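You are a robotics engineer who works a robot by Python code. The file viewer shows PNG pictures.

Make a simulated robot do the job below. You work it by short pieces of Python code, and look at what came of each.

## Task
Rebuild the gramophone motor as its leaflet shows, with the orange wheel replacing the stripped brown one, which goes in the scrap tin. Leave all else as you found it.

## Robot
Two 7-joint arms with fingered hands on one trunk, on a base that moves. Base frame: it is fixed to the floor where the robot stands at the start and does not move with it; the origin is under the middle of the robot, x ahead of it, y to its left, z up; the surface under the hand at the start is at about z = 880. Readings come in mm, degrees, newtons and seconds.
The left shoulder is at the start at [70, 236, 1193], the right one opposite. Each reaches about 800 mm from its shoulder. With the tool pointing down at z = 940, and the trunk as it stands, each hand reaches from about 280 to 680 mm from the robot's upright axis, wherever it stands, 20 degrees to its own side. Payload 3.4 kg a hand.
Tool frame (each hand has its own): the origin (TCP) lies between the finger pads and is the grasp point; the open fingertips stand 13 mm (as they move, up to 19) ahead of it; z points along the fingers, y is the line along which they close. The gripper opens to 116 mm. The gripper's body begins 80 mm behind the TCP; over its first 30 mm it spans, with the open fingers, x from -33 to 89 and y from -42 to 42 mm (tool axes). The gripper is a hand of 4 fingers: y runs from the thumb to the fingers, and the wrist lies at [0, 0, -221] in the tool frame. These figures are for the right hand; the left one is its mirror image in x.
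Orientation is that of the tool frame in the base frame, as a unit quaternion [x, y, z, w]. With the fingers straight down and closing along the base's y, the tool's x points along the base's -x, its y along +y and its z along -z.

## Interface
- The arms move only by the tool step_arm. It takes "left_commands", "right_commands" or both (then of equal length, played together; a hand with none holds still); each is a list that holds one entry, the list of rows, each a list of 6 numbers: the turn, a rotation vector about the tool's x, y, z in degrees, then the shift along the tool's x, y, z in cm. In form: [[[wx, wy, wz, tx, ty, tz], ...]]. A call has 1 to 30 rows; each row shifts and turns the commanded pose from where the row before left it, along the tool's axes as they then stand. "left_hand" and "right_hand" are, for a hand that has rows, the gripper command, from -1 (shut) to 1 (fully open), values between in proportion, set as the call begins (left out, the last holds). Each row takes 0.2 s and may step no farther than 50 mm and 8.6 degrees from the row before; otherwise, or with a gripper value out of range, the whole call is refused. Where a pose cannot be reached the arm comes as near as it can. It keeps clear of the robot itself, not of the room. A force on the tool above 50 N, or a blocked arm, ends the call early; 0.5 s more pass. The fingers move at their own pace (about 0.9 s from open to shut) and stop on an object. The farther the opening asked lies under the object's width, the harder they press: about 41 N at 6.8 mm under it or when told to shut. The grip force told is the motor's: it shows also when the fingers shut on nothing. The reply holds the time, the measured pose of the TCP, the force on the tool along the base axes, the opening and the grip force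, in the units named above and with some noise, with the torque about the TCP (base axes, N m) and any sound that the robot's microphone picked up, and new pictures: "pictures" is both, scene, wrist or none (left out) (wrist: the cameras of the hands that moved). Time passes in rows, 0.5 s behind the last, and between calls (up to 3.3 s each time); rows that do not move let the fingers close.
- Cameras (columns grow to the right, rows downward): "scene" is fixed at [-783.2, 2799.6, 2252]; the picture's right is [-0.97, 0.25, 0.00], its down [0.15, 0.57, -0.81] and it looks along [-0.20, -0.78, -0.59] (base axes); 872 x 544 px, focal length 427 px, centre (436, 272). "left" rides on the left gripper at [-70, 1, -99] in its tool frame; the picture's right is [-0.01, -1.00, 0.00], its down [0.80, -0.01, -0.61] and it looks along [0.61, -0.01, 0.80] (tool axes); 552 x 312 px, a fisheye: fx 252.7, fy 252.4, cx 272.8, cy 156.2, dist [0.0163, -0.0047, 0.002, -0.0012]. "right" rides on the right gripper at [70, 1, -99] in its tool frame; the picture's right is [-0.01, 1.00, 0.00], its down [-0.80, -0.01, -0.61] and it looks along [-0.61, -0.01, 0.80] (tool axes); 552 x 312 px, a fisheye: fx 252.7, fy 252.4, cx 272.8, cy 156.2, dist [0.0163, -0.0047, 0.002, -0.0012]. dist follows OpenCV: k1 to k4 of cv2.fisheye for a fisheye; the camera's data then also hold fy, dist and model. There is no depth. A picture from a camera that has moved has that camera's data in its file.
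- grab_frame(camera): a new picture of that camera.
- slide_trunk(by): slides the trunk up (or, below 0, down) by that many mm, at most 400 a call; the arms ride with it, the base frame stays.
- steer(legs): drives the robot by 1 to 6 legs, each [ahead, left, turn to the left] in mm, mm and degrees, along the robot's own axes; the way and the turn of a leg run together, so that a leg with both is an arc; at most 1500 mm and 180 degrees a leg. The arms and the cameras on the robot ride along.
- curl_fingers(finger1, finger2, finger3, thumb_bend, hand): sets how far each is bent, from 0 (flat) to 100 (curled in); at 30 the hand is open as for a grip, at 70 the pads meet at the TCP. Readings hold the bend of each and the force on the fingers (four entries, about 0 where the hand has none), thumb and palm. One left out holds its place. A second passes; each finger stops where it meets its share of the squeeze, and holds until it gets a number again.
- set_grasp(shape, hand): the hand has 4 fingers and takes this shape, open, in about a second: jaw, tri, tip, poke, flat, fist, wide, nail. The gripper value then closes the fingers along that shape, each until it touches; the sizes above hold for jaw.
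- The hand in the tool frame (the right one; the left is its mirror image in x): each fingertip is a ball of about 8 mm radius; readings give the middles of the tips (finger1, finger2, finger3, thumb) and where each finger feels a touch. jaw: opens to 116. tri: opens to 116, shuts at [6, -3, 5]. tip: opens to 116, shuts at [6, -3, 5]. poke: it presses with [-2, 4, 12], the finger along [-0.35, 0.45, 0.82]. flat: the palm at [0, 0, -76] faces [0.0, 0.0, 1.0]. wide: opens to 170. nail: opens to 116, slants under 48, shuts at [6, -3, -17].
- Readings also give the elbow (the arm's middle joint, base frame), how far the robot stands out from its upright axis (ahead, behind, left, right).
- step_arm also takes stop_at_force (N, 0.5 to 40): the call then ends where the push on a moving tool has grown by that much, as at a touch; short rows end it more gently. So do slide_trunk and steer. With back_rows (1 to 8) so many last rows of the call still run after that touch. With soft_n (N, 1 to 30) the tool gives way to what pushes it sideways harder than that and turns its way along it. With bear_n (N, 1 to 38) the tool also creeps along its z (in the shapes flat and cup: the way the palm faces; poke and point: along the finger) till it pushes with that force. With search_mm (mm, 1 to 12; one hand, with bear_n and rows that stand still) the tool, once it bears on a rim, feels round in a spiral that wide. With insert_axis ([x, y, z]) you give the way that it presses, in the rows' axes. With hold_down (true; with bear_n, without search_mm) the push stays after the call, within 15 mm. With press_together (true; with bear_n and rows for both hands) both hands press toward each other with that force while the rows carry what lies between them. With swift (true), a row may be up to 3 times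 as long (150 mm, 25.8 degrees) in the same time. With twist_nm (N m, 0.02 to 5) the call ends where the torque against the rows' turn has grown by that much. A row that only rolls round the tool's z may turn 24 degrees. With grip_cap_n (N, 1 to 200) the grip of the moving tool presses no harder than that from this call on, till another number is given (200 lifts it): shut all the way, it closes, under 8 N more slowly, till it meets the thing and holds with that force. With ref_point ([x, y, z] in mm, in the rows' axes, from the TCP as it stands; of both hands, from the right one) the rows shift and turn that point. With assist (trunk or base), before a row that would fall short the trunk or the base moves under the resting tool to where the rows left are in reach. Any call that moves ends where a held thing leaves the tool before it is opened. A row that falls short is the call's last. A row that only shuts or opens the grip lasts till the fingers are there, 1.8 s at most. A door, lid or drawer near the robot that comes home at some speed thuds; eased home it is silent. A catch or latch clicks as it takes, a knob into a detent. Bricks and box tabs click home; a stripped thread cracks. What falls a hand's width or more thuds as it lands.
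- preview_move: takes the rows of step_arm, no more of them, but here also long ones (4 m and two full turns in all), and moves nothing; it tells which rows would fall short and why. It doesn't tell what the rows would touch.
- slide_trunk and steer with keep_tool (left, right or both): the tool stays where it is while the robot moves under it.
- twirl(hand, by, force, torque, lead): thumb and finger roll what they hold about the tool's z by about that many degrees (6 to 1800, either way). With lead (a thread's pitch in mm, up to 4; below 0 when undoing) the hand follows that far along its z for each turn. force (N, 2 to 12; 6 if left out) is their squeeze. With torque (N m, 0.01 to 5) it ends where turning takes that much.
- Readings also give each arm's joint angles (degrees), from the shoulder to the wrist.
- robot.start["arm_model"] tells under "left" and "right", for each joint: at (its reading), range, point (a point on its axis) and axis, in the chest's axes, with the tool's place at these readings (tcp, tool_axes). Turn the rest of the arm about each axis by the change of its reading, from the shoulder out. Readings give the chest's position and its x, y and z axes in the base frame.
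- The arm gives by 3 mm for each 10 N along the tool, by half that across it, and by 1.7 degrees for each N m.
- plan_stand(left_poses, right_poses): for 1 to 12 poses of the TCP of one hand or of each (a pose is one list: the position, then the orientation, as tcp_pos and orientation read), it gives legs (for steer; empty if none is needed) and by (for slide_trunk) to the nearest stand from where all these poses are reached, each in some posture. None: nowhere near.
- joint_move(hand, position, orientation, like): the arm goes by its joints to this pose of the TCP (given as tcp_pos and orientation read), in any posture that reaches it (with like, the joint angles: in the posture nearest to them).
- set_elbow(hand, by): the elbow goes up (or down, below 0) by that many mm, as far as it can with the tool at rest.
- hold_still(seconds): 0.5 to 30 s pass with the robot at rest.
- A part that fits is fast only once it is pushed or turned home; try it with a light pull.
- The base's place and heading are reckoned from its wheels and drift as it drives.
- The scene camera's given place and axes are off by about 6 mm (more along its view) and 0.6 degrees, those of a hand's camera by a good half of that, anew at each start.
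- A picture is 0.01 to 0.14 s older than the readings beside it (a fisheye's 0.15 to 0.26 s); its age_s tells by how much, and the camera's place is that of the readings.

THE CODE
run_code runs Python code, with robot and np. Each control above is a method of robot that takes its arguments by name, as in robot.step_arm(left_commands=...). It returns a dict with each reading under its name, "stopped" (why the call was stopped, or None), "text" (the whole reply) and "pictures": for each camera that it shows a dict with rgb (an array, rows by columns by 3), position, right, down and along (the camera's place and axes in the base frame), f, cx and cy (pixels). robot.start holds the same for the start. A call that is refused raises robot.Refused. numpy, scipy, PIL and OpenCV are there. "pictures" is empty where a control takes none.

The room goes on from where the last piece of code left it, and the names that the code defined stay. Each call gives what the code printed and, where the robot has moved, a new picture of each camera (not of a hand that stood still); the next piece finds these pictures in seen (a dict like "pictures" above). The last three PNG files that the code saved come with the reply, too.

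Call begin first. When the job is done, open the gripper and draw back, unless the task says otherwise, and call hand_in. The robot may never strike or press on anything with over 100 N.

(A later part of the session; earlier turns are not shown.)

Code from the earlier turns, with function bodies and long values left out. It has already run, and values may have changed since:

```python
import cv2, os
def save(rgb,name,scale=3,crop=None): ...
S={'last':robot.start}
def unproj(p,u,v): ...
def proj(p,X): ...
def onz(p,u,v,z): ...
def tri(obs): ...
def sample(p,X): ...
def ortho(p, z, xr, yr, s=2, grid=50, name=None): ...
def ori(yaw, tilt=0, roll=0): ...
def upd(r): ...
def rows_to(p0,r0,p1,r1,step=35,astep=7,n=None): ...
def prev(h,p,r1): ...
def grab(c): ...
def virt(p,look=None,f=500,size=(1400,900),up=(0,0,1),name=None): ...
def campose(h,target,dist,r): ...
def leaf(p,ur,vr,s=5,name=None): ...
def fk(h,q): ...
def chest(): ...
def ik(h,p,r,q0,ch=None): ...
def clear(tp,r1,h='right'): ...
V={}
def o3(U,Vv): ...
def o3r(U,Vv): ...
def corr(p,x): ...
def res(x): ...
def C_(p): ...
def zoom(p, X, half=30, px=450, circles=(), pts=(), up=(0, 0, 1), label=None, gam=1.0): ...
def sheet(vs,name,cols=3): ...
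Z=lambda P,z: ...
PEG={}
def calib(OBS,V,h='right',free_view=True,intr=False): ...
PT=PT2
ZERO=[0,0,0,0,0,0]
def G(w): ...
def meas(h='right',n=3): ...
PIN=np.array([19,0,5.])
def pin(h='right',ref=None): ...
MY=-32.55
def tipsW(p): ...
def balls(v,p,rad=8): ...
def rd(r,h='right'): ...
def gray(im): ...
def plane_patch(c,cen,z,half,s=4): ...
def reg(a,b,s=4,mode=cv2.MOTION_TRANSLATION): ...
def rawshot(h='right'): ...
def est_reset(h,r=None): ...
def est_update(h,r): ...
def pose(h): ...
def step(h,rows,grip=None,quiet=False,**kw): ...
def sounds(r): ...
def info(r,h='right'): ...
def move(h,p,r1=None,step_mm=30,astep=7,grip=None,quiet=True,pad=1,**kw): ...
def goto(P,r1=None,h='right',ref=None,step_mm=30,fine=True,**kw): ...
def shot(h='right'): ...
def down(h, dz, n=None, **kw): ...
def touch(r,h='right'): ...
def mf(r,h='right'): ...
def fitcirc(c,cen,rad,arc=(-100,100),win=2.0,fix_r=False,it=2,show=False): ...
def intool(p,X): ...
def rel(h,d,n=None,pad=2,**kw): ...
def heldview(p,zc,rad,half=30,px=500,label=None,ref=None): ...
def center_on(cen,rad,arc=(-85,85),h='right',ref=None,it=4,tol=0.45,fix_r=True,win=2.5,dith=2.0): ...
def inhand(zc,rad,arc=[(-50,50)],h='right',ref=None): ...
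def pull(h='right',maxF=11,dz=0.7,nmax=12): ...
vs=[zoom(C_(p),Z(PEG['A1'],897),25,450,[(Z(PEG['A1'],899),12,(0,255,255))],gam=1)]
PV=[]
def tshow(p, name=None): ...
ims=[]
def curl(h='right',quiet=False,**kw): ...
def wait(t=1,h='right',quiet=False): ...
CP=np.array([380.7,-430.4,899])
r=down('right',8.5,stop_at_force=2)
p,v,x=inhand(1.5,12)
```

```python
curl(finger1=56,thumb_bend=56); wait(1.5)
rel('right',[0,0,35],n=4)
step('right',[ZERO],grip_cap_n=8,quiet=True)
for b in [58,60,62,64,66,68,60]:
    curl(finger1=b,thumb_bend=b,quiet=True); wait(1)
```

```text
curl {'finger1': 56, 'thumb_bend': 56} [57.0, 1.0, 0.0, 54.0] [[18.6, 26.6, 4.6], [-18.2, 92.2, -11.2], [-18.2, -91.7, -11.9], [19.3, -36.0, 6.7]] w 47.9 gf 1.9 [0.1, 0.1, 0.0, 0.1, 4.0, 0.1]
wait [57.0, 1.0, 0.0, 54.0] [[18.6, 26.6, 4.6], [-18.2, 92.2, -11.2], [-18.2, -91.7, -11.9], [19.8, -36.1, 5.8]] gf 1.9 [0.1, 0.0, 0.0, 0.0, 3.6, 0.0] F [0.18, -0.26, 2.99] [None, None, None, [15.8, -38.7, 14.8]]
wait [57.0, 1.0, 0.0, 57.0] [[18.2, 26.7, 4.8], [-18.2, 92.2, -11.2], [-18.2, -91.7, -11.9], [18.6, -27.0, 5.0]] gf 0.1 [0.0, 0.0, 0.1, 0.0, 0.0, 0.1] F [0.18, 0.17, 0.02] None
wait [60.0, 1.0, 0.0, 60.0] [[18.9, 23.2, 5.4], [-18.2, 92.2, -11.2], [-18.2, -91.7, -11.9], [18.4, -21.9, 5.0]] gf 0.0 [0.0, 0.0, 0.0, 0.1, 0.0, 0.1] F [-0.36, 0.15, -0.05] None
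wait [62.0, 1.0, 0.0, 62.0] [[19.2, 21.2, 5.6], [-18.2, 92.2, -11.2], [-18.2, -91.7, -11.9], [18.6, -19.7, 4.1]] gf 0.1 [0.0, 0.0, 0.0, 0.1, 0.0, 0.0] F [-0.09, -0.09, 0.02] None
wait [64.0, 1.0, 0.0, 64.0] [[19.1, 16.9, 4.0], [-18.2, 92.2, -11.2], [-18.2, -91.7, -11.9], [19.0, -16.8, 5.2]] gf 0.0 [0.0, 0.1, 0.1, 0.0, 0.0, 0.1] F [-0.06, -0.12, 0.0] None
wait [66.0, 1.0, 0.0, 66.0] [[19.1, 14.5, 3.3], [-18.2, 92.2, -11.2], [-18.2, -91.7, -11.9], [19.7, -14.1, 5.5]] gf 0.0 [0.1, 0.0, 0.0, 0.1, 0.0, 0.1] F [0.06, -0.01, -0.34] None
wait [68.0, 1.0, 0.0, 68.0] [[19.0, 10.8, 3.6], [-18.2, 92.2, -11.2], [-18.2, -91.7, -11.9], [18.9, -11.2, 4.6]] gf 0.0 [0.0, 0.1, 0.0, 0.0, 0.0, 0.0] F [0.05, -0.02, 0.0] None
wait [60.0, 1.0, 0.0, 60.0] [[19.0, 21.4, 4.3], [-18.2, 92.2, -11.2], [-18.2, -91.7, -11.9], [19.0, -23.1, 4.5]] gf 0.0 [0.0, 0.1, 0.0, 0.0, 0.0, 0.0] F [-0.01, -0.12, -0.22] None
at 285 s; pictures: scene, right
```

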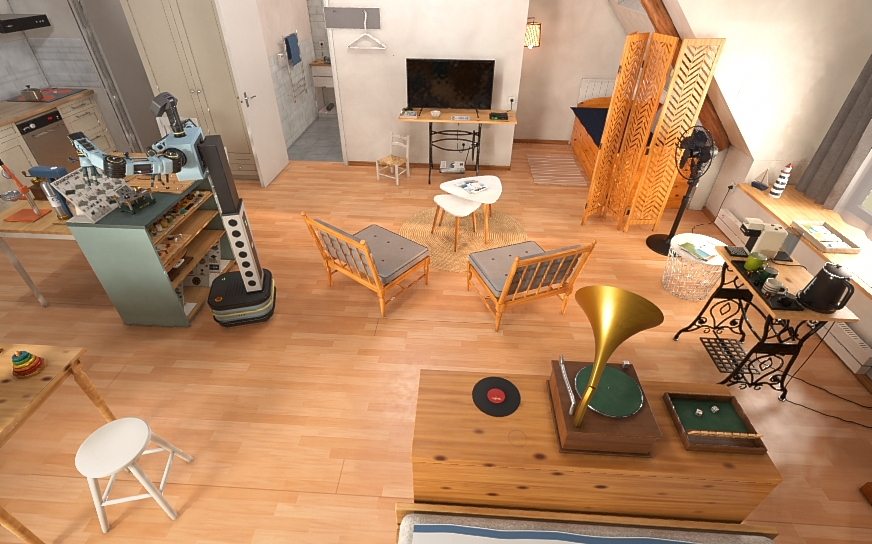

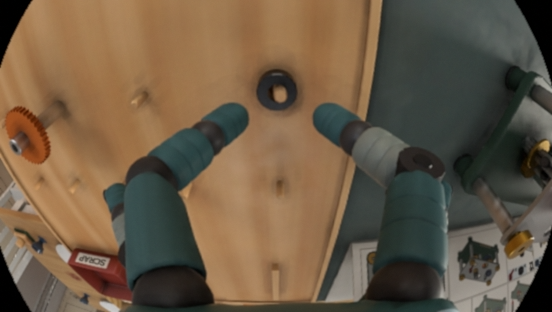

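```python
rel('right',[0,0,15],n=2)
r=upd(robot.set_grasp(shape='nail',hand='right'))
r=step('right',[ZERO]*4,grip=G(35),grip_cap_n=10); print(r['right_fingertips'])
PN=np.array([19,0,-17.5])
CP=np.array([381,-431.5,898.])
goto(Z(CP,920),ori(-18),ref=PN); goto(Z(CP,908),ori(-18),ref=PN,step_mm=10)
p,X=center_on(CP,12,ref=PN)
ims=[tshow(p)]
r=down('right',14,n=10,stop_at_force=2.5); print(pin(ref=PN),r.get('right_touch'),r['right_fingertips'])
r=step('right',[ZERO]*6,grip=-1,grip_cap_n=5,bear_n=3); print(pin(ref=PN),r.get('right_touch'),r['right_fingertips'])
p=shot(); vs=[heldview(p,1,12,ref=PN,px=700)]
r=rel('right',[0,0,5],n=2); info(r); print(r.get('right_touch'),r['right_fingertips'])
p,v,x=inhand(1,12,ref=PN); vs.append(heldview(p,1,12,ref=PN,px=700)); sheet(vs,'a.png',2)
```

```text
r t 288.9 pos [398.2, -436.1, 952.9] yaw -18.2 F [-0.05, 0.19, 0.08] M [0.01, 0.0, 0.03] w 34.3 gf 0.1 ff [0.1, 0.0, 0.1, 0.0, 0.0, 0.0] stop None
[[19.4, 24.2, -17.2], [-18.8, 25.2, -16.8], [-19.1, -24.6, -17.9], [19.4, -24.9, -17.5]]
  seen at [ 382.7 -431.7  898. ] r 12.0 fit 0.12 off [1.45, 0.09, 0.0] pinch z 907.9
  seen at [ 382.8 -432.1  898. ] r 12.0 fit 0.12 off [0.06, -0.4, 0.0] pinch z 907.9
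r t 295.6 pos [400.7, -437.5, 881.8] yaw -18.1 F [-0.2, 0.3, 0.7] M [0.01, 0.01, 0.0] w 34.2 gf 0.0 ff [0.0, 0.0, 0.0, 0.0, 0.1, 0.0] stop stopped in row 9 (right hand): the force on the tool changed by as much as was asked; the commanded pose now lies on the row's line, as far along as the tool got
   ! stopped in row 9 (right hand): the force on the tool changed by as much as was asked; the commanded pose now lies on the row's line, as far along as the tool got
[ 382.7 -431.7  899.4] None [[19.4, 24.2, -17.2], [-18.8, 25.2, -16.8], [-19.1, -24.6, -17.9], [19.4, -24.9, -17.5]]
r t 298.1 pos [400.7, -437.2, 881.3] yaw -18.2 F [-0.07, -0.09, 2.23] M [-0.01, 0.1, 0.01] w 12.5 gf 5.1 ff [6.2, 0.0, 0.1, 0.0, 6.1, 0.0] stop None
[ 382.7 -431.3  898.9] [[19.6, 12.4, -14.3], None, None, [17.0, -13.3, -14.7]] [[18.9, 17.2, -17.4], [-19.5, 6.2, -18.6], [-19.0, -6.3, -18.0], [19.1, -16.0, -18.9]]
r t 299.4 pos [399.9, -439.3, 883.6] yaw -18.2 F [0.42, 0.17, -0.09] M [0.01, 0.0, -0.01] w 12.4 gf 5.1 ff [4.0, 0.1, 0.0, 0.0, 4.0, 0.1] stop None
[[19.8, 11.2, -18.6], None, None, [16.5, -12.1, -17.9]] [[18.9, 17.2, -17.4], [-19.5, 6.2, -18.6], [-19.0, -6.3, -18.0], [19.5, -18.2, -16.9]]
  in hand [ 19.3   0.6 -18.5] 0.08 touch [[20.0, 11.0, -18.5], [17.0, -11.6, -18.0]] F [-0.36, -0.21, -0.32] ff [3.9, 0.0, 0.1, 0.0, 4.0, 0.0]
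at 300 s; pictures: scene, right, a.png
```

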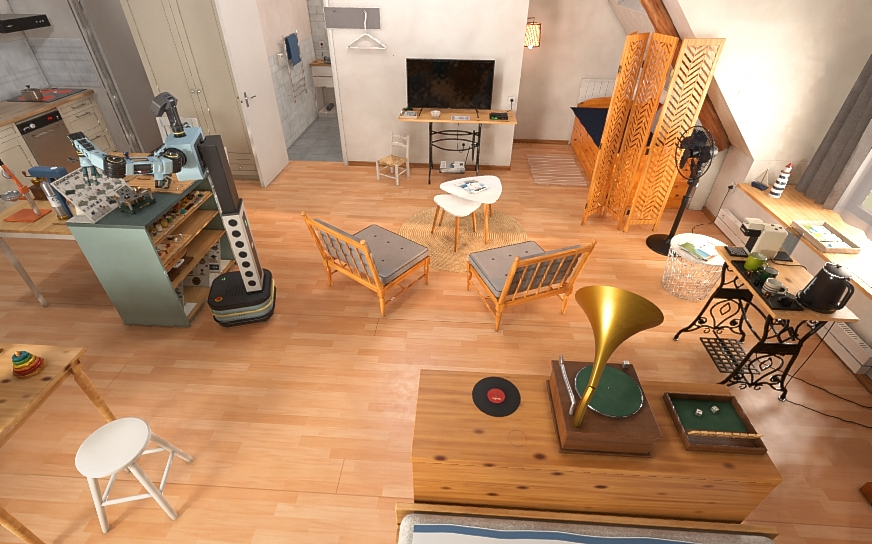

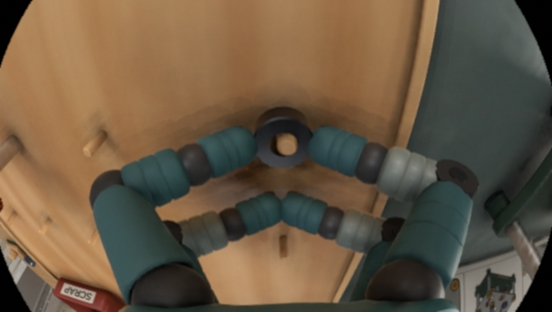

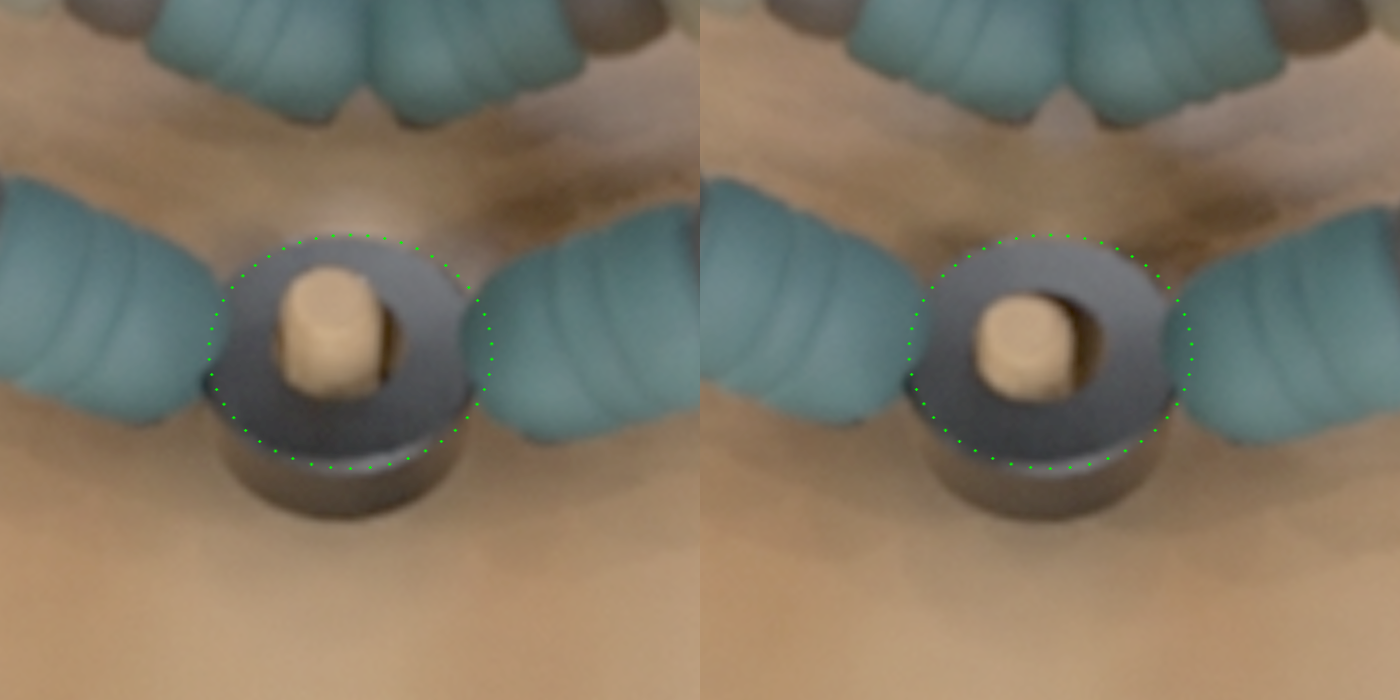

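```python
r=down('right',6,n=5,stop_at_force=2)
step('right',[ZERO]*3,grip=G(38),quiet=True)
rel('right',[0,0,50],n=4)
r=upd(robot.set_grasp(shape='tip',hand='right'))
step('right',[ZERO]*3,grip=G(40),grip_cap_n=10,quiet=True)
curl(finger2=0,finger3=0,finger1=58,thumb_bend=58,quiet=True); wait(3)
goto(Z(CP,920),ori(-18)); goto(Z(CP,899.3),ori(-18),step_mm=7)
p,X=center_on(Z(CP,900),12)
curl(finger1=61,thumb_bend=61)
curl(finger1=72,thumb_bend=72); wait(1); wait(1)
p,v,x=inhand(1,12); vs=[v]
step('right',[ZERO]*3,grip_cap_n=4); wait(1)
r=rel('right',[0,0,5],n=2); wait(1)
p,v,x=inhand(1,12); vs.append(v); sheet(vs,'a.png',2)
```

```text
r t 301.5 pos [400.8, -438.2, 880.9] yaw -18.2 F [0.3, -0.2, 0.7] M [-0.01, 0.0, 0.04] w 12.4 gf 5.2 ff [4.1, 0.0, 0.0, 0.0, 4.4, 0.0] stop stopped in row 5 (right hand): the force on the tool changed by as much as was asked; the commanded pose now lies on the row's line, as far along as the tool got
   ! stopped in row 5 (right hand): the force on the tool changed by as much as was asked; the commanded pose now lies on the row's line, as far along as the tool got
wait [57.0, 9.0, 15.0, 57.0] [[19.4, 26.9, 3.8], [-19.5, 84.5, -6.0], [-19.6, -80.2, -3.7], [19.2, -27.4, 5.4]] gf 0.0 [0.0, 0.0, 0.0, 0.1, 0.0, 0.1] F [-0.02, -0.03, -0.06] None
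  seen at [ 381.2 -431.   900. ] r 12.0 fit 0.1 off [-0.33, 0.84, 0.0] pinch z 899.0
  seen at [ 381.1 -431.5  900. ] r 12.0 fit 0.07 off [0.23, -0.24, 0.0] pinch z 899.0
curl {'finger1': 61, 'thumb_bend': 61} [61.0, 0.0, 0.0, 61.0] [[18.9, 21.3, 3.9], [-19.0, 95.2, -14.2], [-19.5, -91.2, -11.9], [19.1, -21.1, 5.1]] w 26.7 gf 0.0 [0.0, 0.0, 0.0, 0.0, 0.0, 0.0]
curl {'finger1': 72, 'thumb_bend': 72} [61.0, 0.0, 0.0, 67.0] [[19.2, 19.6, 5.8], [-19.0, 95.2, -14.2], [-19.5, -91.2, -11.9], [19.1, -14.8, 6.0]] w 19.8 gf 3.4 [3.3, 0.0, 0.0, 0.0, 4.5, 0.0]
wait [62.0, 0.0, 0.0, 67.0] [[19.2, 19.6, 5.8], [-19.0, 95.2, -14.2], [-19.5, -91.2, -11.9], [19.1, -14.8, 6.0]] gf 4.4 [3.7, 0.0, 0.0, 0.0, 4.7, 0.0] F [-0.32, -1.08, 1.08] [[20.7, 13.6, 7.0], None, None, [17.4, -8.9, 6.6]]
wait [62.0, 0.0, 0.0, 67.0] [[19.2, 19.6, 5.8], [-19.0, 95.2, -14.2], [-19.5, -91.2, -11.9], [19.1, -14.8, 6.0]] gf 4.6 [3.7, 0.0, 0.0, 0.0, 4.6, 0.0] F [-0.13, -0.88, 0.99] [[20.0, 13.7, 5.7], None, None, [18.4, -8.8, 6.1]]
  in hand [19.   2.5  4. ] 0.06 touch [[20.1, 14.3, 5.7], [17.8, -9.4, 5.0]] F [-0.35, -1.22, 1.05] ff [3.6, 0.1, 0.0, 0.0, 4.6, 0.0]
r t 323.6 pos [398.7, -438.5, 904.6] yaw -18.1 F [-0.42, -0.75, 0.87] M [-0.02, 0.04, 0.02] w 19.6 gf 4.0 ff [3.4, 0.0, 0.1, 0.0, 4.0, 0.0] stop None
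wait [62.0, 0.0, 0.0, 67.0] [[19.2, 19.6, 5.8], [-19.4, 96.1, -15.2], [-19.5, -91.2, -11.9], [19.1, -14.8, 6.0]] gf 2.9 [3.4, 0.0, 0.0, 0.1, 4.1, 0.1] F [-0.02, -0.61, 1.12] [[19.8, 14.4, 6.0], None, None, [17.7, -9.2, 6.2]]
wait [62.0, 0.0, 0.0, 67.0] [[19.2, 19.6, 5.8], [-19.4, 96.1, -15.2], [-19.5, -91.2, -11.9], [17.8, -14.9, 5.8]] gf 3.5 [3.0, 0.0, 0.0, 0.1, 3.8, 0.0] F [-0.07, -0.33, -0.55] [[19.5, 13.8, 6.4], None, None, [17.8, -9.0, 6.1]]
  in hand [19.4  2.6  4. ] 0.12 touch [[18.8, 13.7, 5.5], [17.7, -9.2, 6.4]] F [-0.33, -0.55, -0.23] ff [3.0, 0.0, 0.1, 0.0, 3.8, 0.1]
at 327 s; pictures: scene, right, a.png
```

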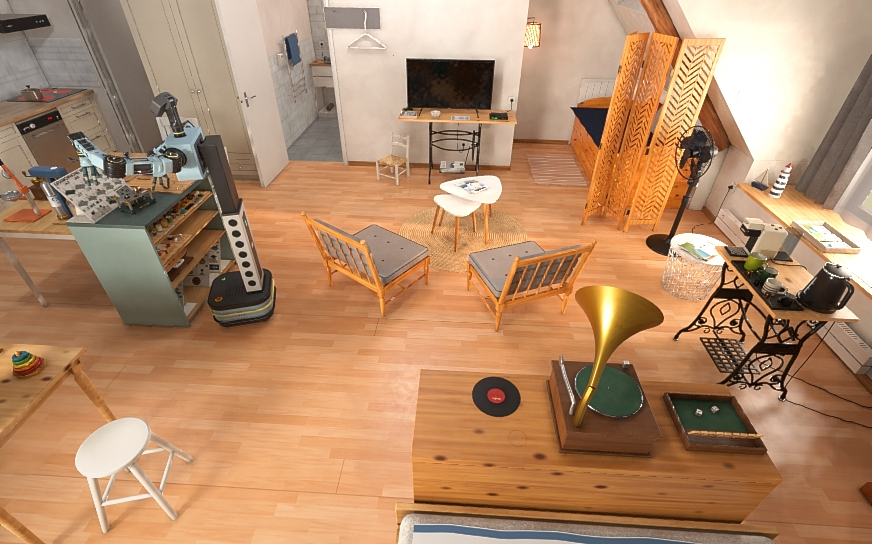

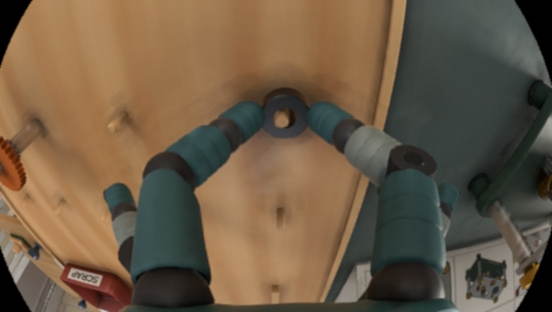

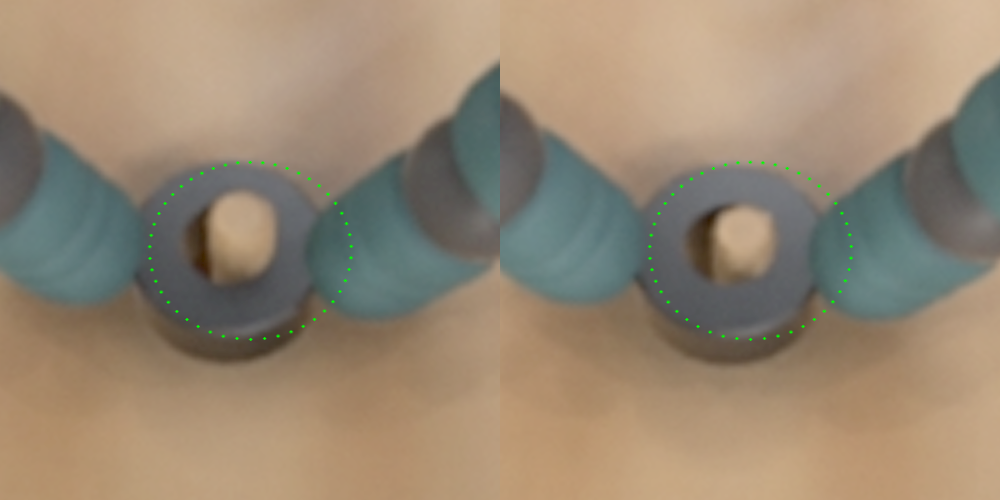

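```python
r=down('right',5,n=4,stop_at_force=2)
step('right',[ZERO],grip_cap_n=14,quiet=True)
curl(finger1=58,thumb_bend=60); wait(1)
rel('right',[0,0,30],n=4)
p=shot(); print('collar',fitcirc(C_(p),Z(CP,900),12,(-85,85)))
curl(finger1=65,thumb_bend=65,quiet=True)
goto([400,-400,1030],ori(-10),fine=False,pad=0)
PTR=np.array([478.8,-239.2,984]); YP=MY+52
goto(Z(PTR,1030),ori(YP)); goto(Z(PTR,1005),ori(YP),step_mm=10); wait(0.5)
p,X=center_on(PTR,6.6,arc=(-70,70),win=1.8); V['ptr0']=p
v=zoom(C_(p),Z(PTR,990),45,900,[(PTR,6.6)],gam=0.7); sheet([v],'a.png',1)
```

```text
r t 328.6 pos [397.9, -436.0, 905.2] yaw -18.1 F [0.01, 0.32, 0.65] M [0.01, 0.01, -0.03] w 19.6 gf 3.2 ff [3.7, 0.1, 0.0, 0.0, 3.5, 0.0] stop None
curl {'finger1': 58, 'thumb_bend': 60} [57.0, 0.0, 0.0, 59.0] [[19.5, 26.7, 4.8], [-18.9, 93.8, -12.5], [-19.5, -91.2, -11.9], [19.4, -23.9, 4.3]] w 35.6 gf 0.0 [0.0, 0.1, 0.1, 0.0, 0.0, 0.0]
wait [57.0, 0.0, 0.0, 59.0] [[19.5, 26.7, 4.8], [-18.9, 93.8, -12.5], [-19.5, -91.2, -11.9], [18.9, -22.6, 5.3]] gf 0.0 [0.0, 0.0, 0.0, 0.0, 0.0, 0.1] F [0.02, 0.16, 0.09] None
collar (array([ 381.1, -427.5,  900. ]), 12.94, 0.16)
wait [65.0, 0.0, 0.0, 65.0] [[18.9, 15.1, 5.7], [-18.9, 93.8, -12.5], [-19.5, -91.2, -11.9], [18.2, -15.3, 4.2]] gf 0.1 [0.1, 0.0, 0.0, 0.1, 0.0, 0.0] F [-0.06, -0.07, 0.32] None
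  seen at [ 478.7 -239.4  984. ] r 6.6 fit 0.09 off [0.39, -0.11, 0.0] pinch z 1005.1
at 340 s; pictures: scene, right, a.png
```

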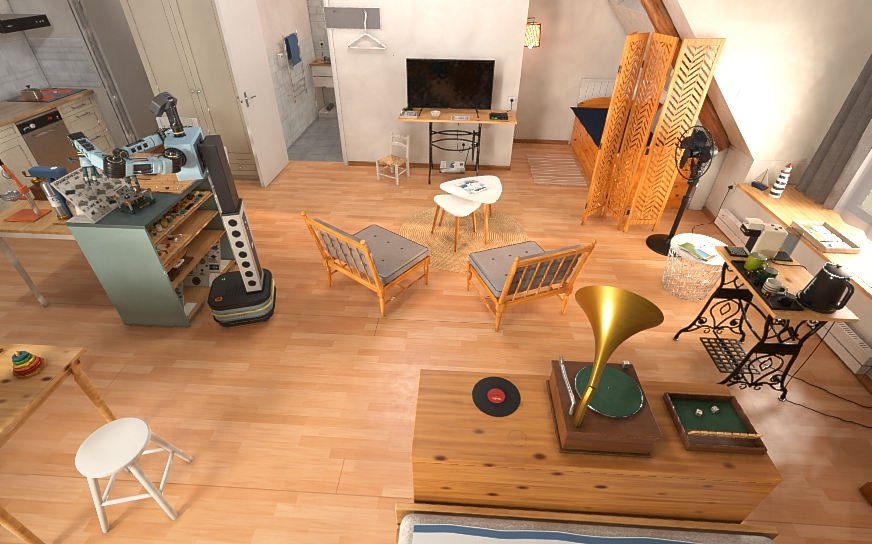

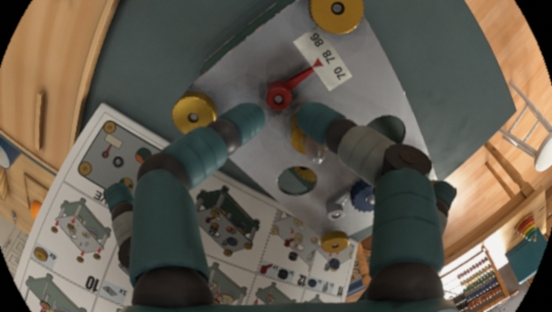

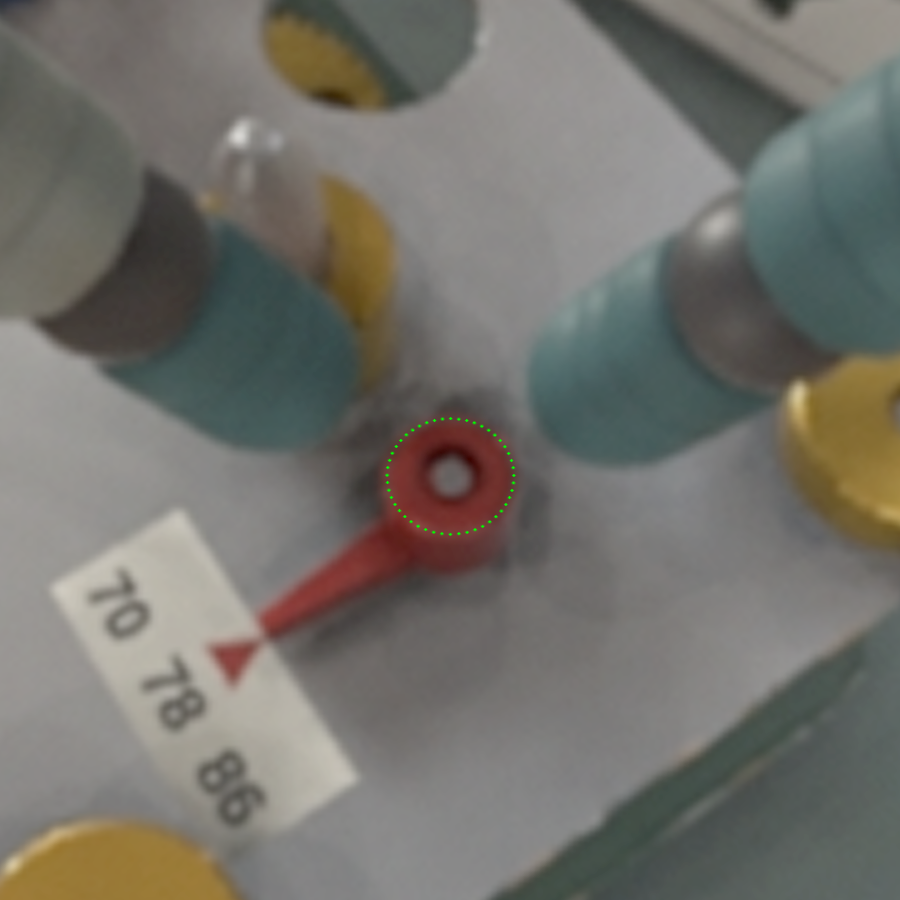

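```python
r=down('right',19,n=8,stop_at_force=2); print(pin(),r.get('right_touch'))
if not r['stopped']:
    for k in range(8):
        r=rel('right',[0,0,-0.7],n=1); F=mf(r); print(pin(),F,r.get('right_touch'),r['right_finger forces'])
        if np.linalg.norm(F)>0.9: break
p=shot(); print(fitcirc(C_(p),PTR,6.6,(-60,60),win=1.8,fix_r=True),p['tcp']+p['rot'].apply(PIN))
v=zoom(C_(p),Z(PTR,984),35,900,[(PTR,6.6)],gam=0.7); sheet([v],'a.png',1)
```

```text
r t 342.5 pos [496.8, -233.1, 991.0] yaw 19.7 F [-0.19, -0.08, 0.47] M [-0.02, -0.02, 0.01] w 15.1 gf 0.1 ff [0.1, 0.0, 0.0, 0.1, 0.0, 0.1] stop None
[ 478.7 -239.2  986.1] None
[ 478.8 -239.4  985.3] [-0.2  0.1 -0.1] None [0.1, 0.0, 0.0, 0.0, 0.1, 0.0]
[ 478.9 -239.4  984.5] [-0.5  0.   0.3] None [0.1, 0.1, 0.0, 0.0, 0.0, 0.0]
[ 478.9 -239.5  983.8] [0.3 0.  0.6] None [0.1, 0.1, 0.1, 0.1, 0.1, 0.0]
[ 479.  -239.5  983.1] [ 0.  -0.2 -0.3] None [0.0, 0.1, 0.0, 0.0, 0.0, 0.0]
[ 479.3 -239.5  982.3] [-0.  -0.1 -0.6] None [0.0, 0.0, 0.0, 0.0, 0.1, 0.0]
[ 479.5 -239.4  981.7] [-0.2  0.3 -0.4] None [0.0, 0.0, 0.1, 0.0, 0.0, 0.0]
[ 479.5 -239.3  980.9] [-0.   0.1 -0.2] None [0.1, 0.0, 0.1, 0.0, 0.0, 0.0]
[ 479.4 -239.2  980.3] [-0.1  0.3  1.1] None [0.2, 0.1, 0.0, 0.0, 0.1, 0.1]
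(array([ 479.2, -238.6,  984. ]), 6.6, 0.14) [ 479.1 -238.9  980.6]
at 349 s; pictures: scene, right, a.png
```

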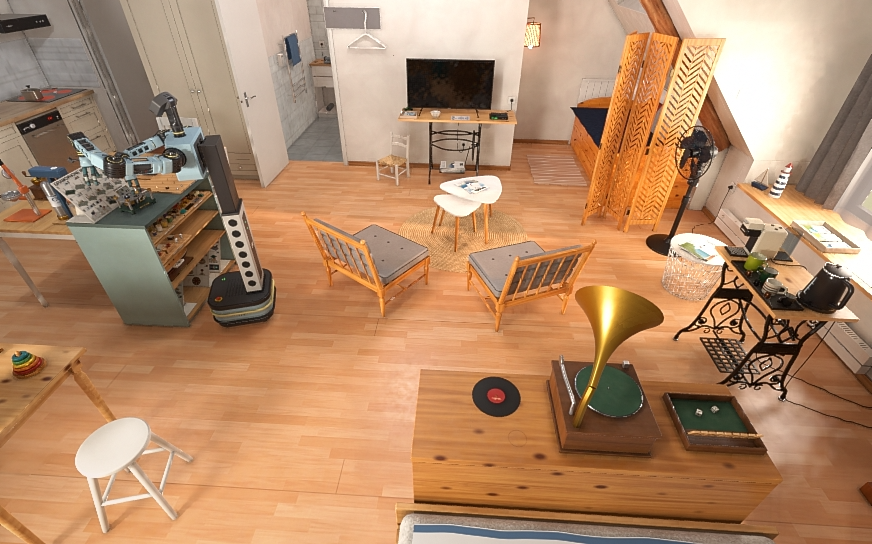

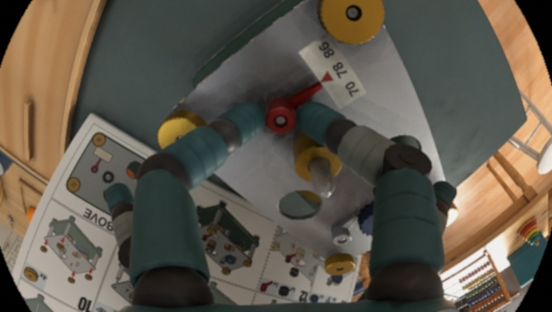

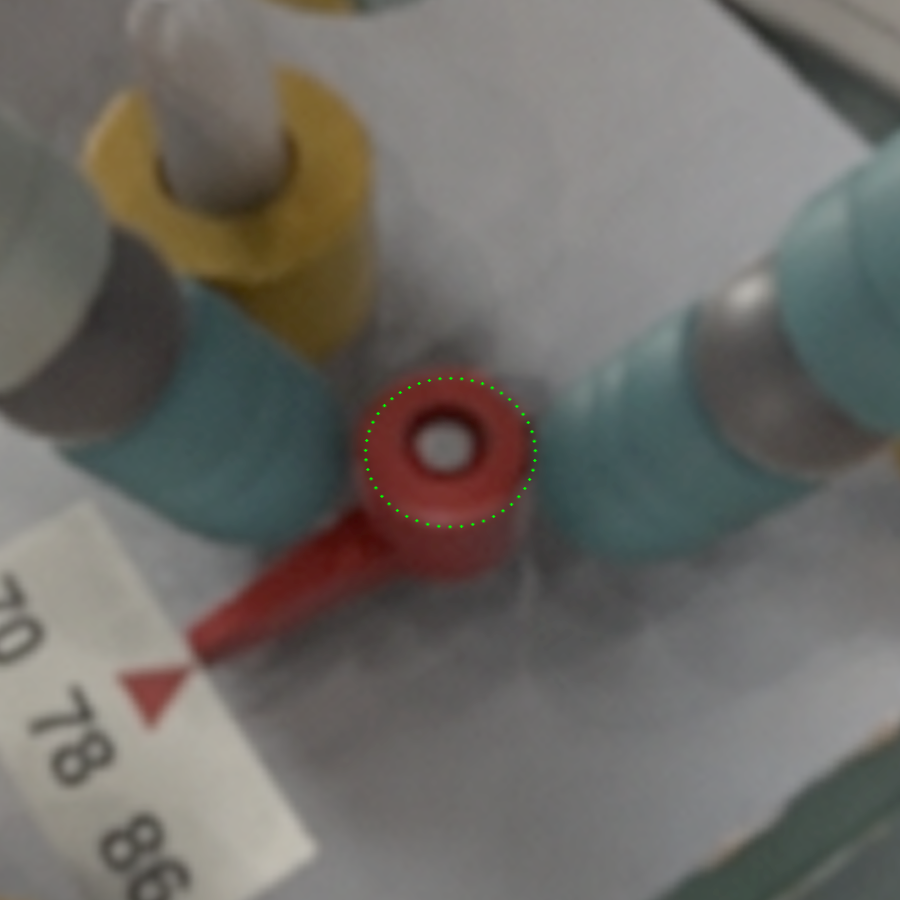

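```python
r=rel('right',[0,0,1.1],n=1,grip_cap_n=18); print(mf(r))
curl(finger1=66.5,thumb_bend=66.5)
r=curl(finger1=76,thumb_bend=76); r=wait(0.6)
p,v,x=inhand(3,6.6,arc=[(-45,45)]); vs=[v]
def pull(h='right',first=3.0,maxF=11,dz=1.0,nmax=5):
    for k in range(nmax):
        r=rel(h,[0,0,first if k==0 else dz],n=2 if k==0 else 1,pad=0); F=np.array(r[h+'_contact_force'])
        print('  pull',k,F,r[h+'_tcp_pos'][2],r[h+'_finger forces'])
        if 'pop' in r['text']: return True
        if F[2]<-maxF or (k>0 and F[2]>-1.2): return False
    return False
if abs(x[0]-19)<1.2 and min(S['last']['right_finger forces'][0],S['last']['right_finger forces'][4])>4:
    ok=pull()
    p,v,x=inhand(3,6.6,arc=[(-45,45)]); vs.append(v)
sheet(vs,'a.png',2)
```

```text
[-0.3 -0.   0.1]
curl {'finger1': 66.5, 'thumb_bend': 66.5} [66.0, 0.0, 0.0, 65.0] [[18.9, 15.1, 5.7], [-18.9, 93.4, -12.1], [-19.5, -91.2, -11.9], [17.4, -14.0, 5.4]] w 14.2 gf 0.3 [0.1, 0.1, 0.0, 0.0, 0.2, 0.0]
curl {'finger1': 76, 'thumb_bend': 76} [70.0, 0.0, 0.0, 76.0] [[19.6, 8.4, 2.7], [-18.2, 94.1, -13.0], [-19.5, -91.2, -11.9], [17.8, -3.2, 1.4]] w 0.0 gf 13.4 [12.2, 0.1, 0.0, 0.0, 14.9, 0.0]
wait [70.0, 0.0, 0.0, 75.0] [[18.8, 8.9, 3.5], [-18.2, 94.1, -13.0], [-19.5, -91.2, -11.9], [17.8, -3.2, 1.4]] gf 14.0 [11.8, 0.1, 0.0, 0.0, 15.1, 0.1] F [0.9, -4.41, 14.23] [[18.4, 9.1, 10.3], None, None, [18.6, -3.3, 10.4]]
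  in hand [16.7  0.9  2. ] 0.26 touch [[17.6, 9.0, 9.7], [17.4, -3.3, 9.9]] F [0.75, -4.86, 13.87] ff [11.7, 0.0, 0.1, 0.0, 15.2, 0.0]
at 353 s; pictures: scene, right, a.png
```

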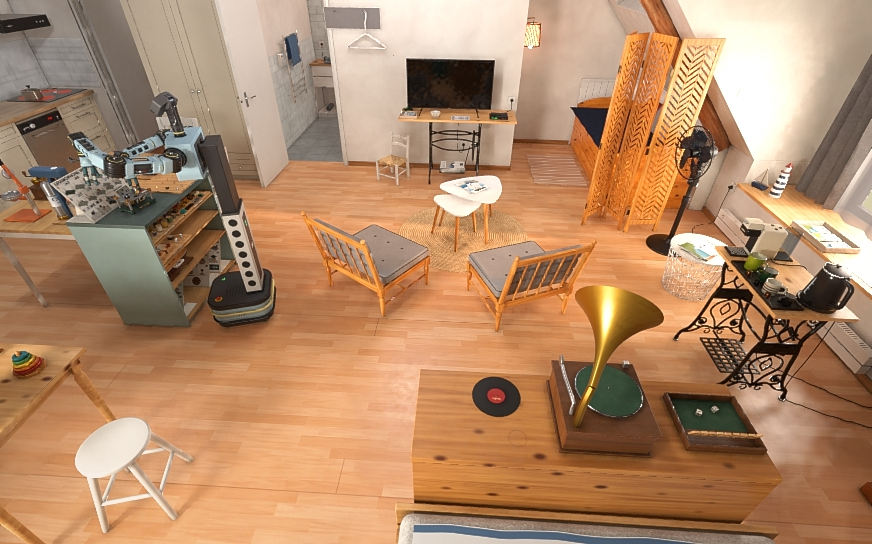

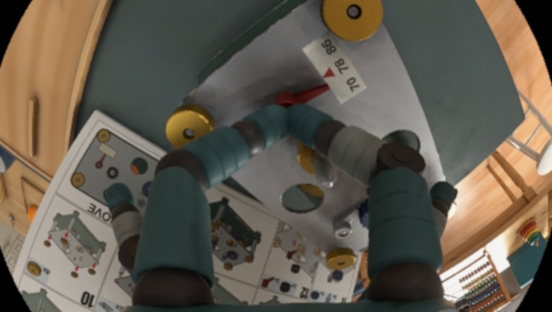

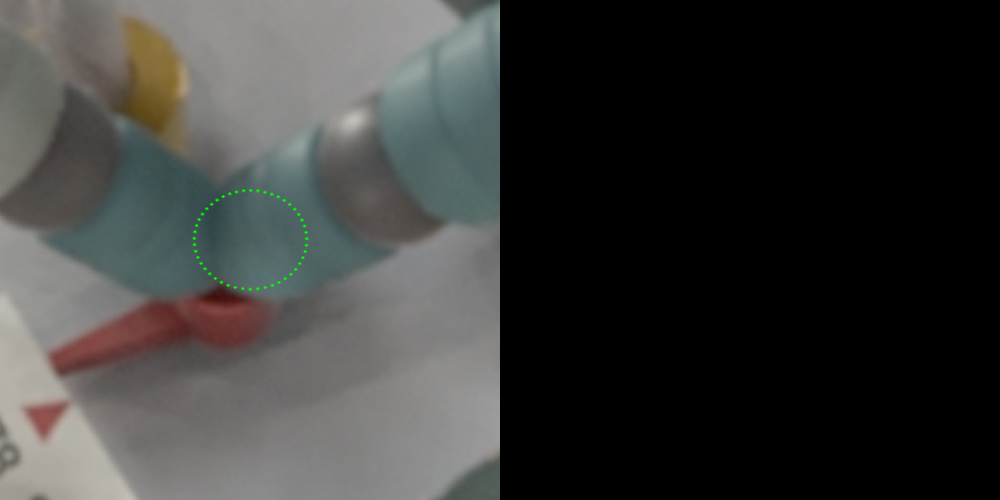

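```python
r=rel('right',[0,0,12],n=3); info(r)
curl(finger1=62,thumb_bend=62)
rel('right',[0,0,20],n=3)
p=shot(); V['ptr1']=p
ortho(C_(p),976,(430,520),(-270,-190),8,grid=10,name='b.png')
goto([440,-230,1130],ori(-90),ref=[0,0,0],fine=False)
r=upd(robot.set_grasp(shape='tip',hand='right')); step('right',[ZERO]*3,grip=G(24),grip_cap_n=20,quiet=True)
# left camera 150 mm from the right fingertips, looking along -y
r1=ori(90,-52.7); tg=np.array([440,-211,1125.]); tp=campose('left',tg,190,r1); print(tp,r1.apply([0,0,1]),pose('left')[0],S['last']['left_joint angles'])
prev('left',tp,r1)
r1=ori(90,-35); tp=campose('left',tg,190,r1); print(tp); prev('left',tp,r1)
```

```text
r t 353.8 pos [498.5, -235.0, 999.0] yaw 19.8 F [0.67, -2.42, 0.32] M [-0.04, -0.04, 0.06] w 0.0 gf 7.6 ff [5.3, 0.1, 0.0, 0.1, 8.6, 0.0] stop None
curl {'finger1': 62, 'thumb_bend': 62} [62.0, 0.0, 0.0, 62.0] [[19.3, 18.0, 4.4], [-18.2, 94.1, -13.0], [-19.5, -91.2, -11.9], [17.9, -20.3, 5.2]] w 24.0 gf 0.1 [0.0, 0.1, 0.0, 0.1, 0.1, 0.1]
[ 439.1 -142.2 1120.6] [-0.  -0.8 -0.6] [ 478.4  201.7 1251. ] [107.9, 45.3, -85.5, 94.0, -75.8, 106.1, -38.8]
every row is in reach
left fingertips at the last pose, as now bent (base frame): [[373.0, -135.0, 1103.0], [373.0, -158.0, 1133.0], [505.0, -158.0, 1133.0], [505.0, -135.0, 1102.0]]
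[ 439.1 -144.1 1141.7]
every row is in reach
left fingertips at the last pose, as now bent (base frame): [[373.0, -132.0, 1127.0], [373.0, -163.0, 1149.0], [505.0, -163.0, 1149.0], [505.0, -132.0, 1127.0]]
at 363 s; pictures: scene, right, b.png
```

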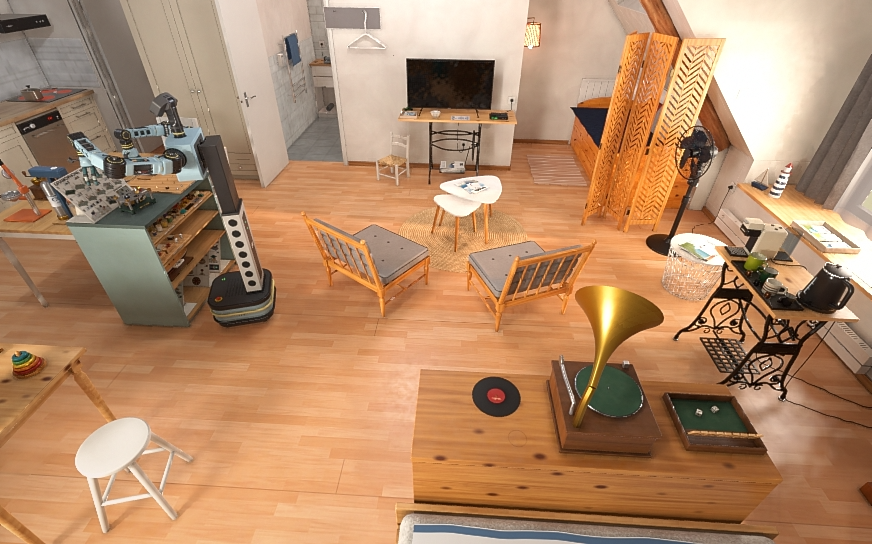

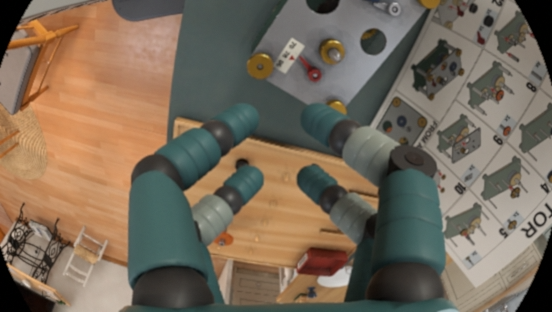

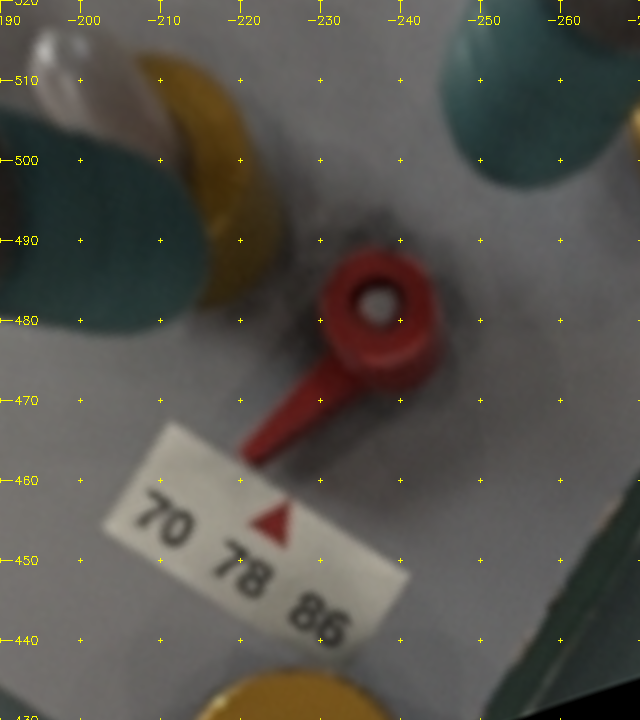

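```python
r1=ori(90,-52.7); tp=campose('left',tg,205,r1)
move('left',tp+[0,150,60],r1); move('left',tp,r1,step_mm=20)
def profile(pl,label=''):
    pr,rr=pose('right'); c=C_(pl); ys=np.arange(45,-45,-0.125); zs=np.arange(-40,22,0.125)
    X=np.stack(np.broadcast_arrays(19.,ys[None,:],zs[:,None]),-1); W=pr+rr.apply(X.reshape(-1,3))
    im=sample(c,W.reshape(X.shape)); im=np.ascontiguousarray((255*(im/255.)**0.7).astype(np.uint8))
    for y in range(-40,41,10):
        for z in range(-40,21,10): cv2.drawMarker(im,(int((45-y)*8),int((z+40)*8)),(255,255,0),cv2.MARKER_CROSS,5,1)
    cv2.putText(im,label,(5,16),0,0.5,(255,255,255),1)
    return im
ims=[]
for sh,w in [('tip',24),('tip',6),('nail',24),('nail',6)]:
    if S['last']['right_shape']!=sh: upd(robot.set_grasp(shape=sh,hand='right'))
    r=step('right',[ZERO]*3,grip=G(w),quiet=True); print(sh,w,r['right_fingertips'])
    pl=shot('left'); ims.append(profile(pl,f'{sh} {w}'))
sheet(ims,'a.png',2)
```

```text
tip 24 [[19.3, 19.8, 5.6], [-18.9, 20.0, 4.3], [-19.1, -20.3, 4.8], [18.0, -19.5, 4.6]]
tip 6 [[18.0, 10.8, 4.1], [-19.0, 11.8, 4.8], [-18.9, -11.4, 4.2], [18.2, -11.0, 5.6]]
nail 24 [[18.8, 19.1, -18.5], [-19.4, 18.7, -17.7], [-19.3, -19.8, -18.3], [19.1, -19.1, -18.1]]
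nail 6 [[18.4, 9.9, -16.8], [-18.9, 11.3, -16.9], [-18.9, -10.4, -16.7], [18.8, -11.1, -18.6]]
at 380 s; pictures: scene, right, left, a.png
```

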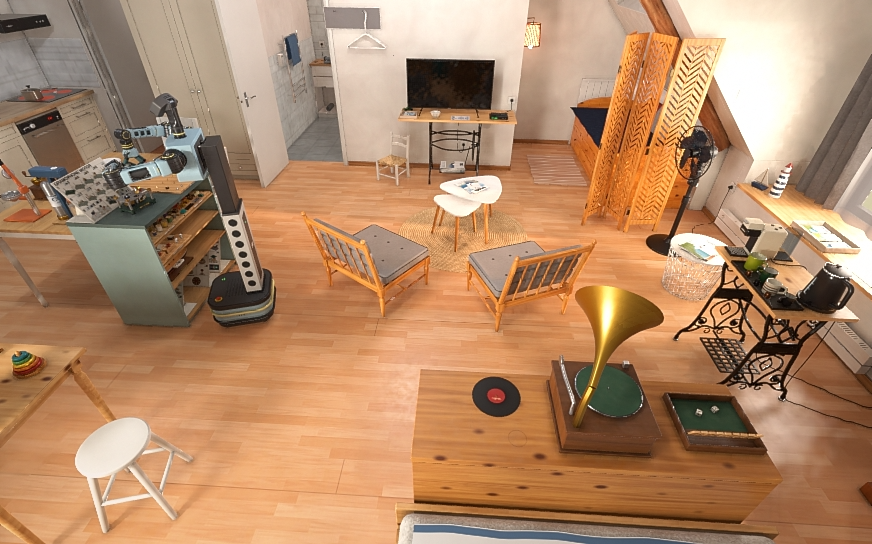

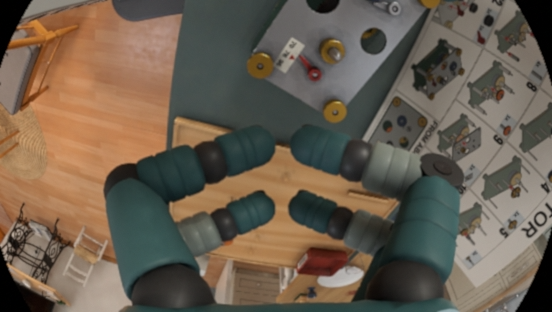

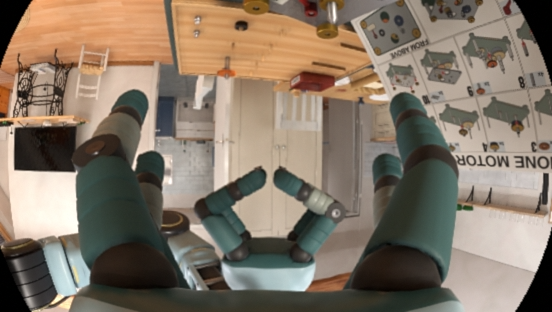

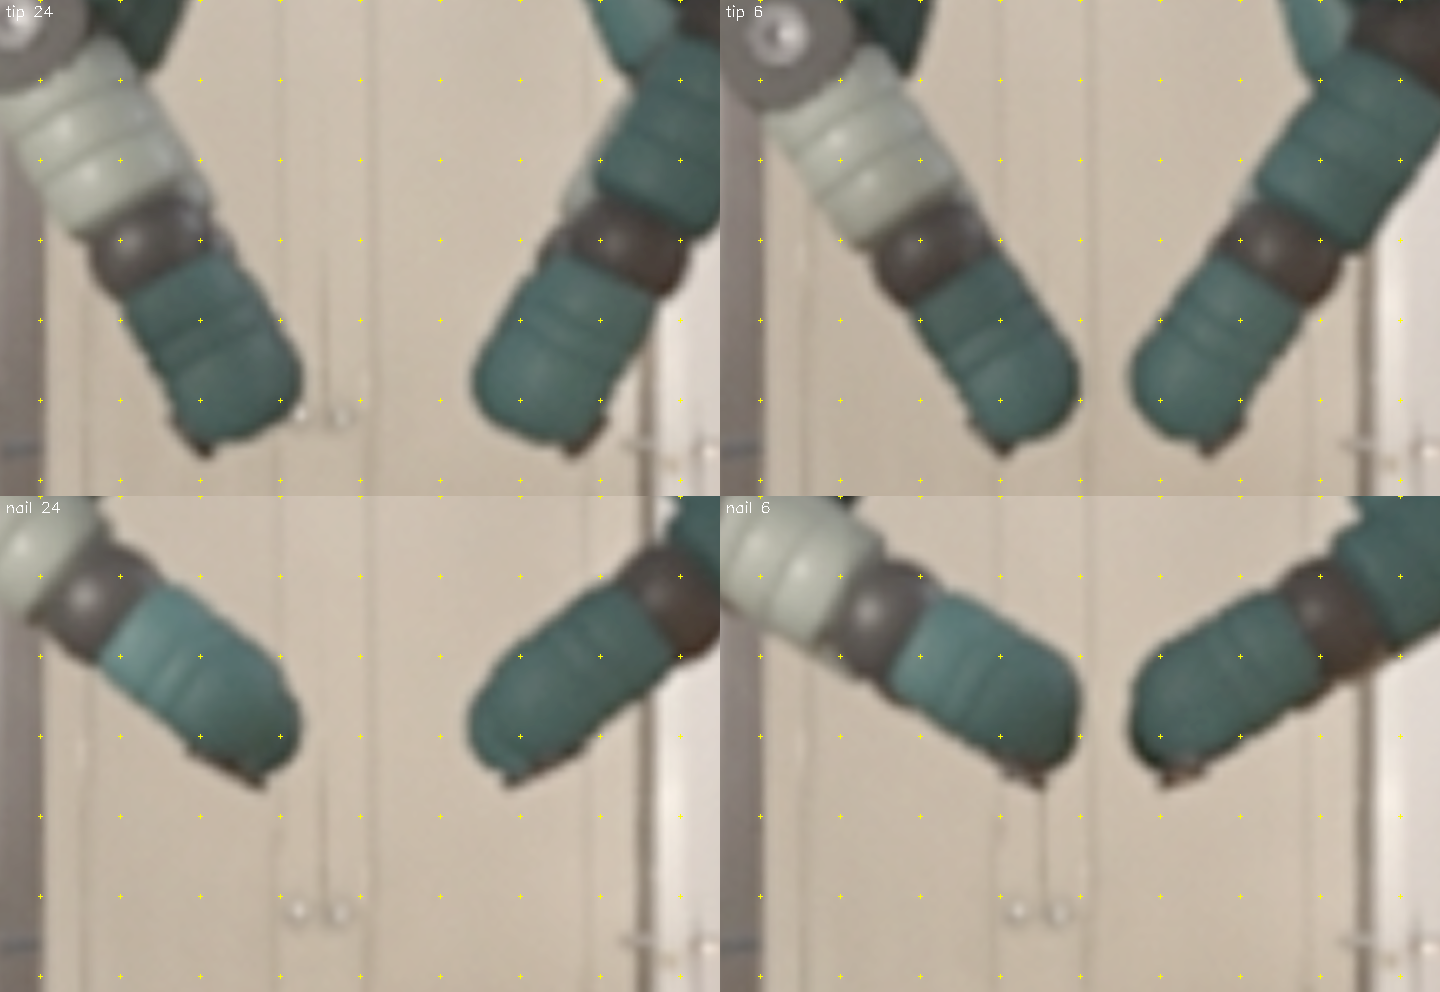

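```python
move('left',tp+[0,200,60],r1); move('left',[460,230,1220],ori(30,0))
upd(robot.set_grasp(shape='tip',hand='right')); step('right',[ZERO]*3,grip=G(32),quiet=True)
NUT={n:Z(PT[n],985.6) for n in ['FR','FL','BR','BL']}
def spin_to(yaw,P,h='right',ref=None,astep=8):
    # move the pinch to P while turning about the vertical to the given (unwrapped) yaw
    ref=PIN if ref is None else np.array(ref,float)
    p0,r0=pose(h); y0=YAW(h); n=max(1,int(np.ceil(abs(yaw-y0)/astep))); c0=p0+r0.apply(ref); P=np.array(P,float)
    n=max(n,int(np.ceil(np.linalg.norm(P-c0)/25)))
    rows=[]; pc,rc=p0,r0
    for i in range(1,n+1):
        ri=ori(y0+(yaw-y0)*i/n); pi=c0+(P-c0)*i/n-ri.apply(ref)
        rows+=rows_to(pc,rc,pi,ri,n=1); pc,rc=pi,ri
    return rows
def YAW(h='right'):
    M=pose(h)[1].as_matrix(); y=np.degrees(np.arctan2(-M[1,0],-M[0,0]))
    j7=S['last'][h+'_joint angles'][6]; guess=(-43-j7) if h=='right' else y
    return y+360*np.round((guess-y)/360)
def play(rows,h='right',pad=1,**kw):
    rows=rows+[ZERO]*pad; kw.setdefault('quiet',True)
    while rows:
        r=step(h,rows[:30],**kw); rows=rows[30:]
        if r['stopped'] or 'out of reach' in r['text']: break
    return r
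print(YAW(),S['last']['right_joint angles'])
r=play(spin_to(-180,Z(NUT['FR'],1040))); print(YAW(),r['right_joint angles']); print([l for l in r['text'].split('\n') if 'allow' in l])
goto(Z(NUT['FR'],1000),ori(-180),step_mm=12)
p,X=center_on(NUT['FR'],13,arc=(-80,80),fix_r=False)
v=zoom(C_(p),NUT['FR'],45,800,[(NUT['FR'],13)],gam=0.7); sheet([v],'a.png',1)
```

```text
-90.00000000000001 [80.1, 57.9, -72.0, 112.8, 88.7, -100.8, 53.8]
-179.9839120520677 [70.3, 63.2, -77.2, 121.0, 80.0, -90.4, 146.6]
["right joints allow a turn about the tool's z of: [20.0, -320.0]"]
  seen at [ 424.4 -231.3  985.6] r 12.97 fit 0.09 off [1.93, -1.75, 0.0] pinch z 1000.4
  seen at [ 423.6 -230.8  985.6] r 12.83 fit 0.08 off [-1.0, 0.7, 0.0] pinch z 1000.3
  seen at [ 424.  -230.8  985.6] r 13.01 fit 0.08 off [0.67, -0.24, 0.0] pinch z 1000.6
  seen at [ 423.7 -230.5  985.6] r 13.16 fit 0.06 off [-0.2, 0.61, 0.0] pinch z 1000.5
at 398 s; pictures: scene, right, left, a.png
```

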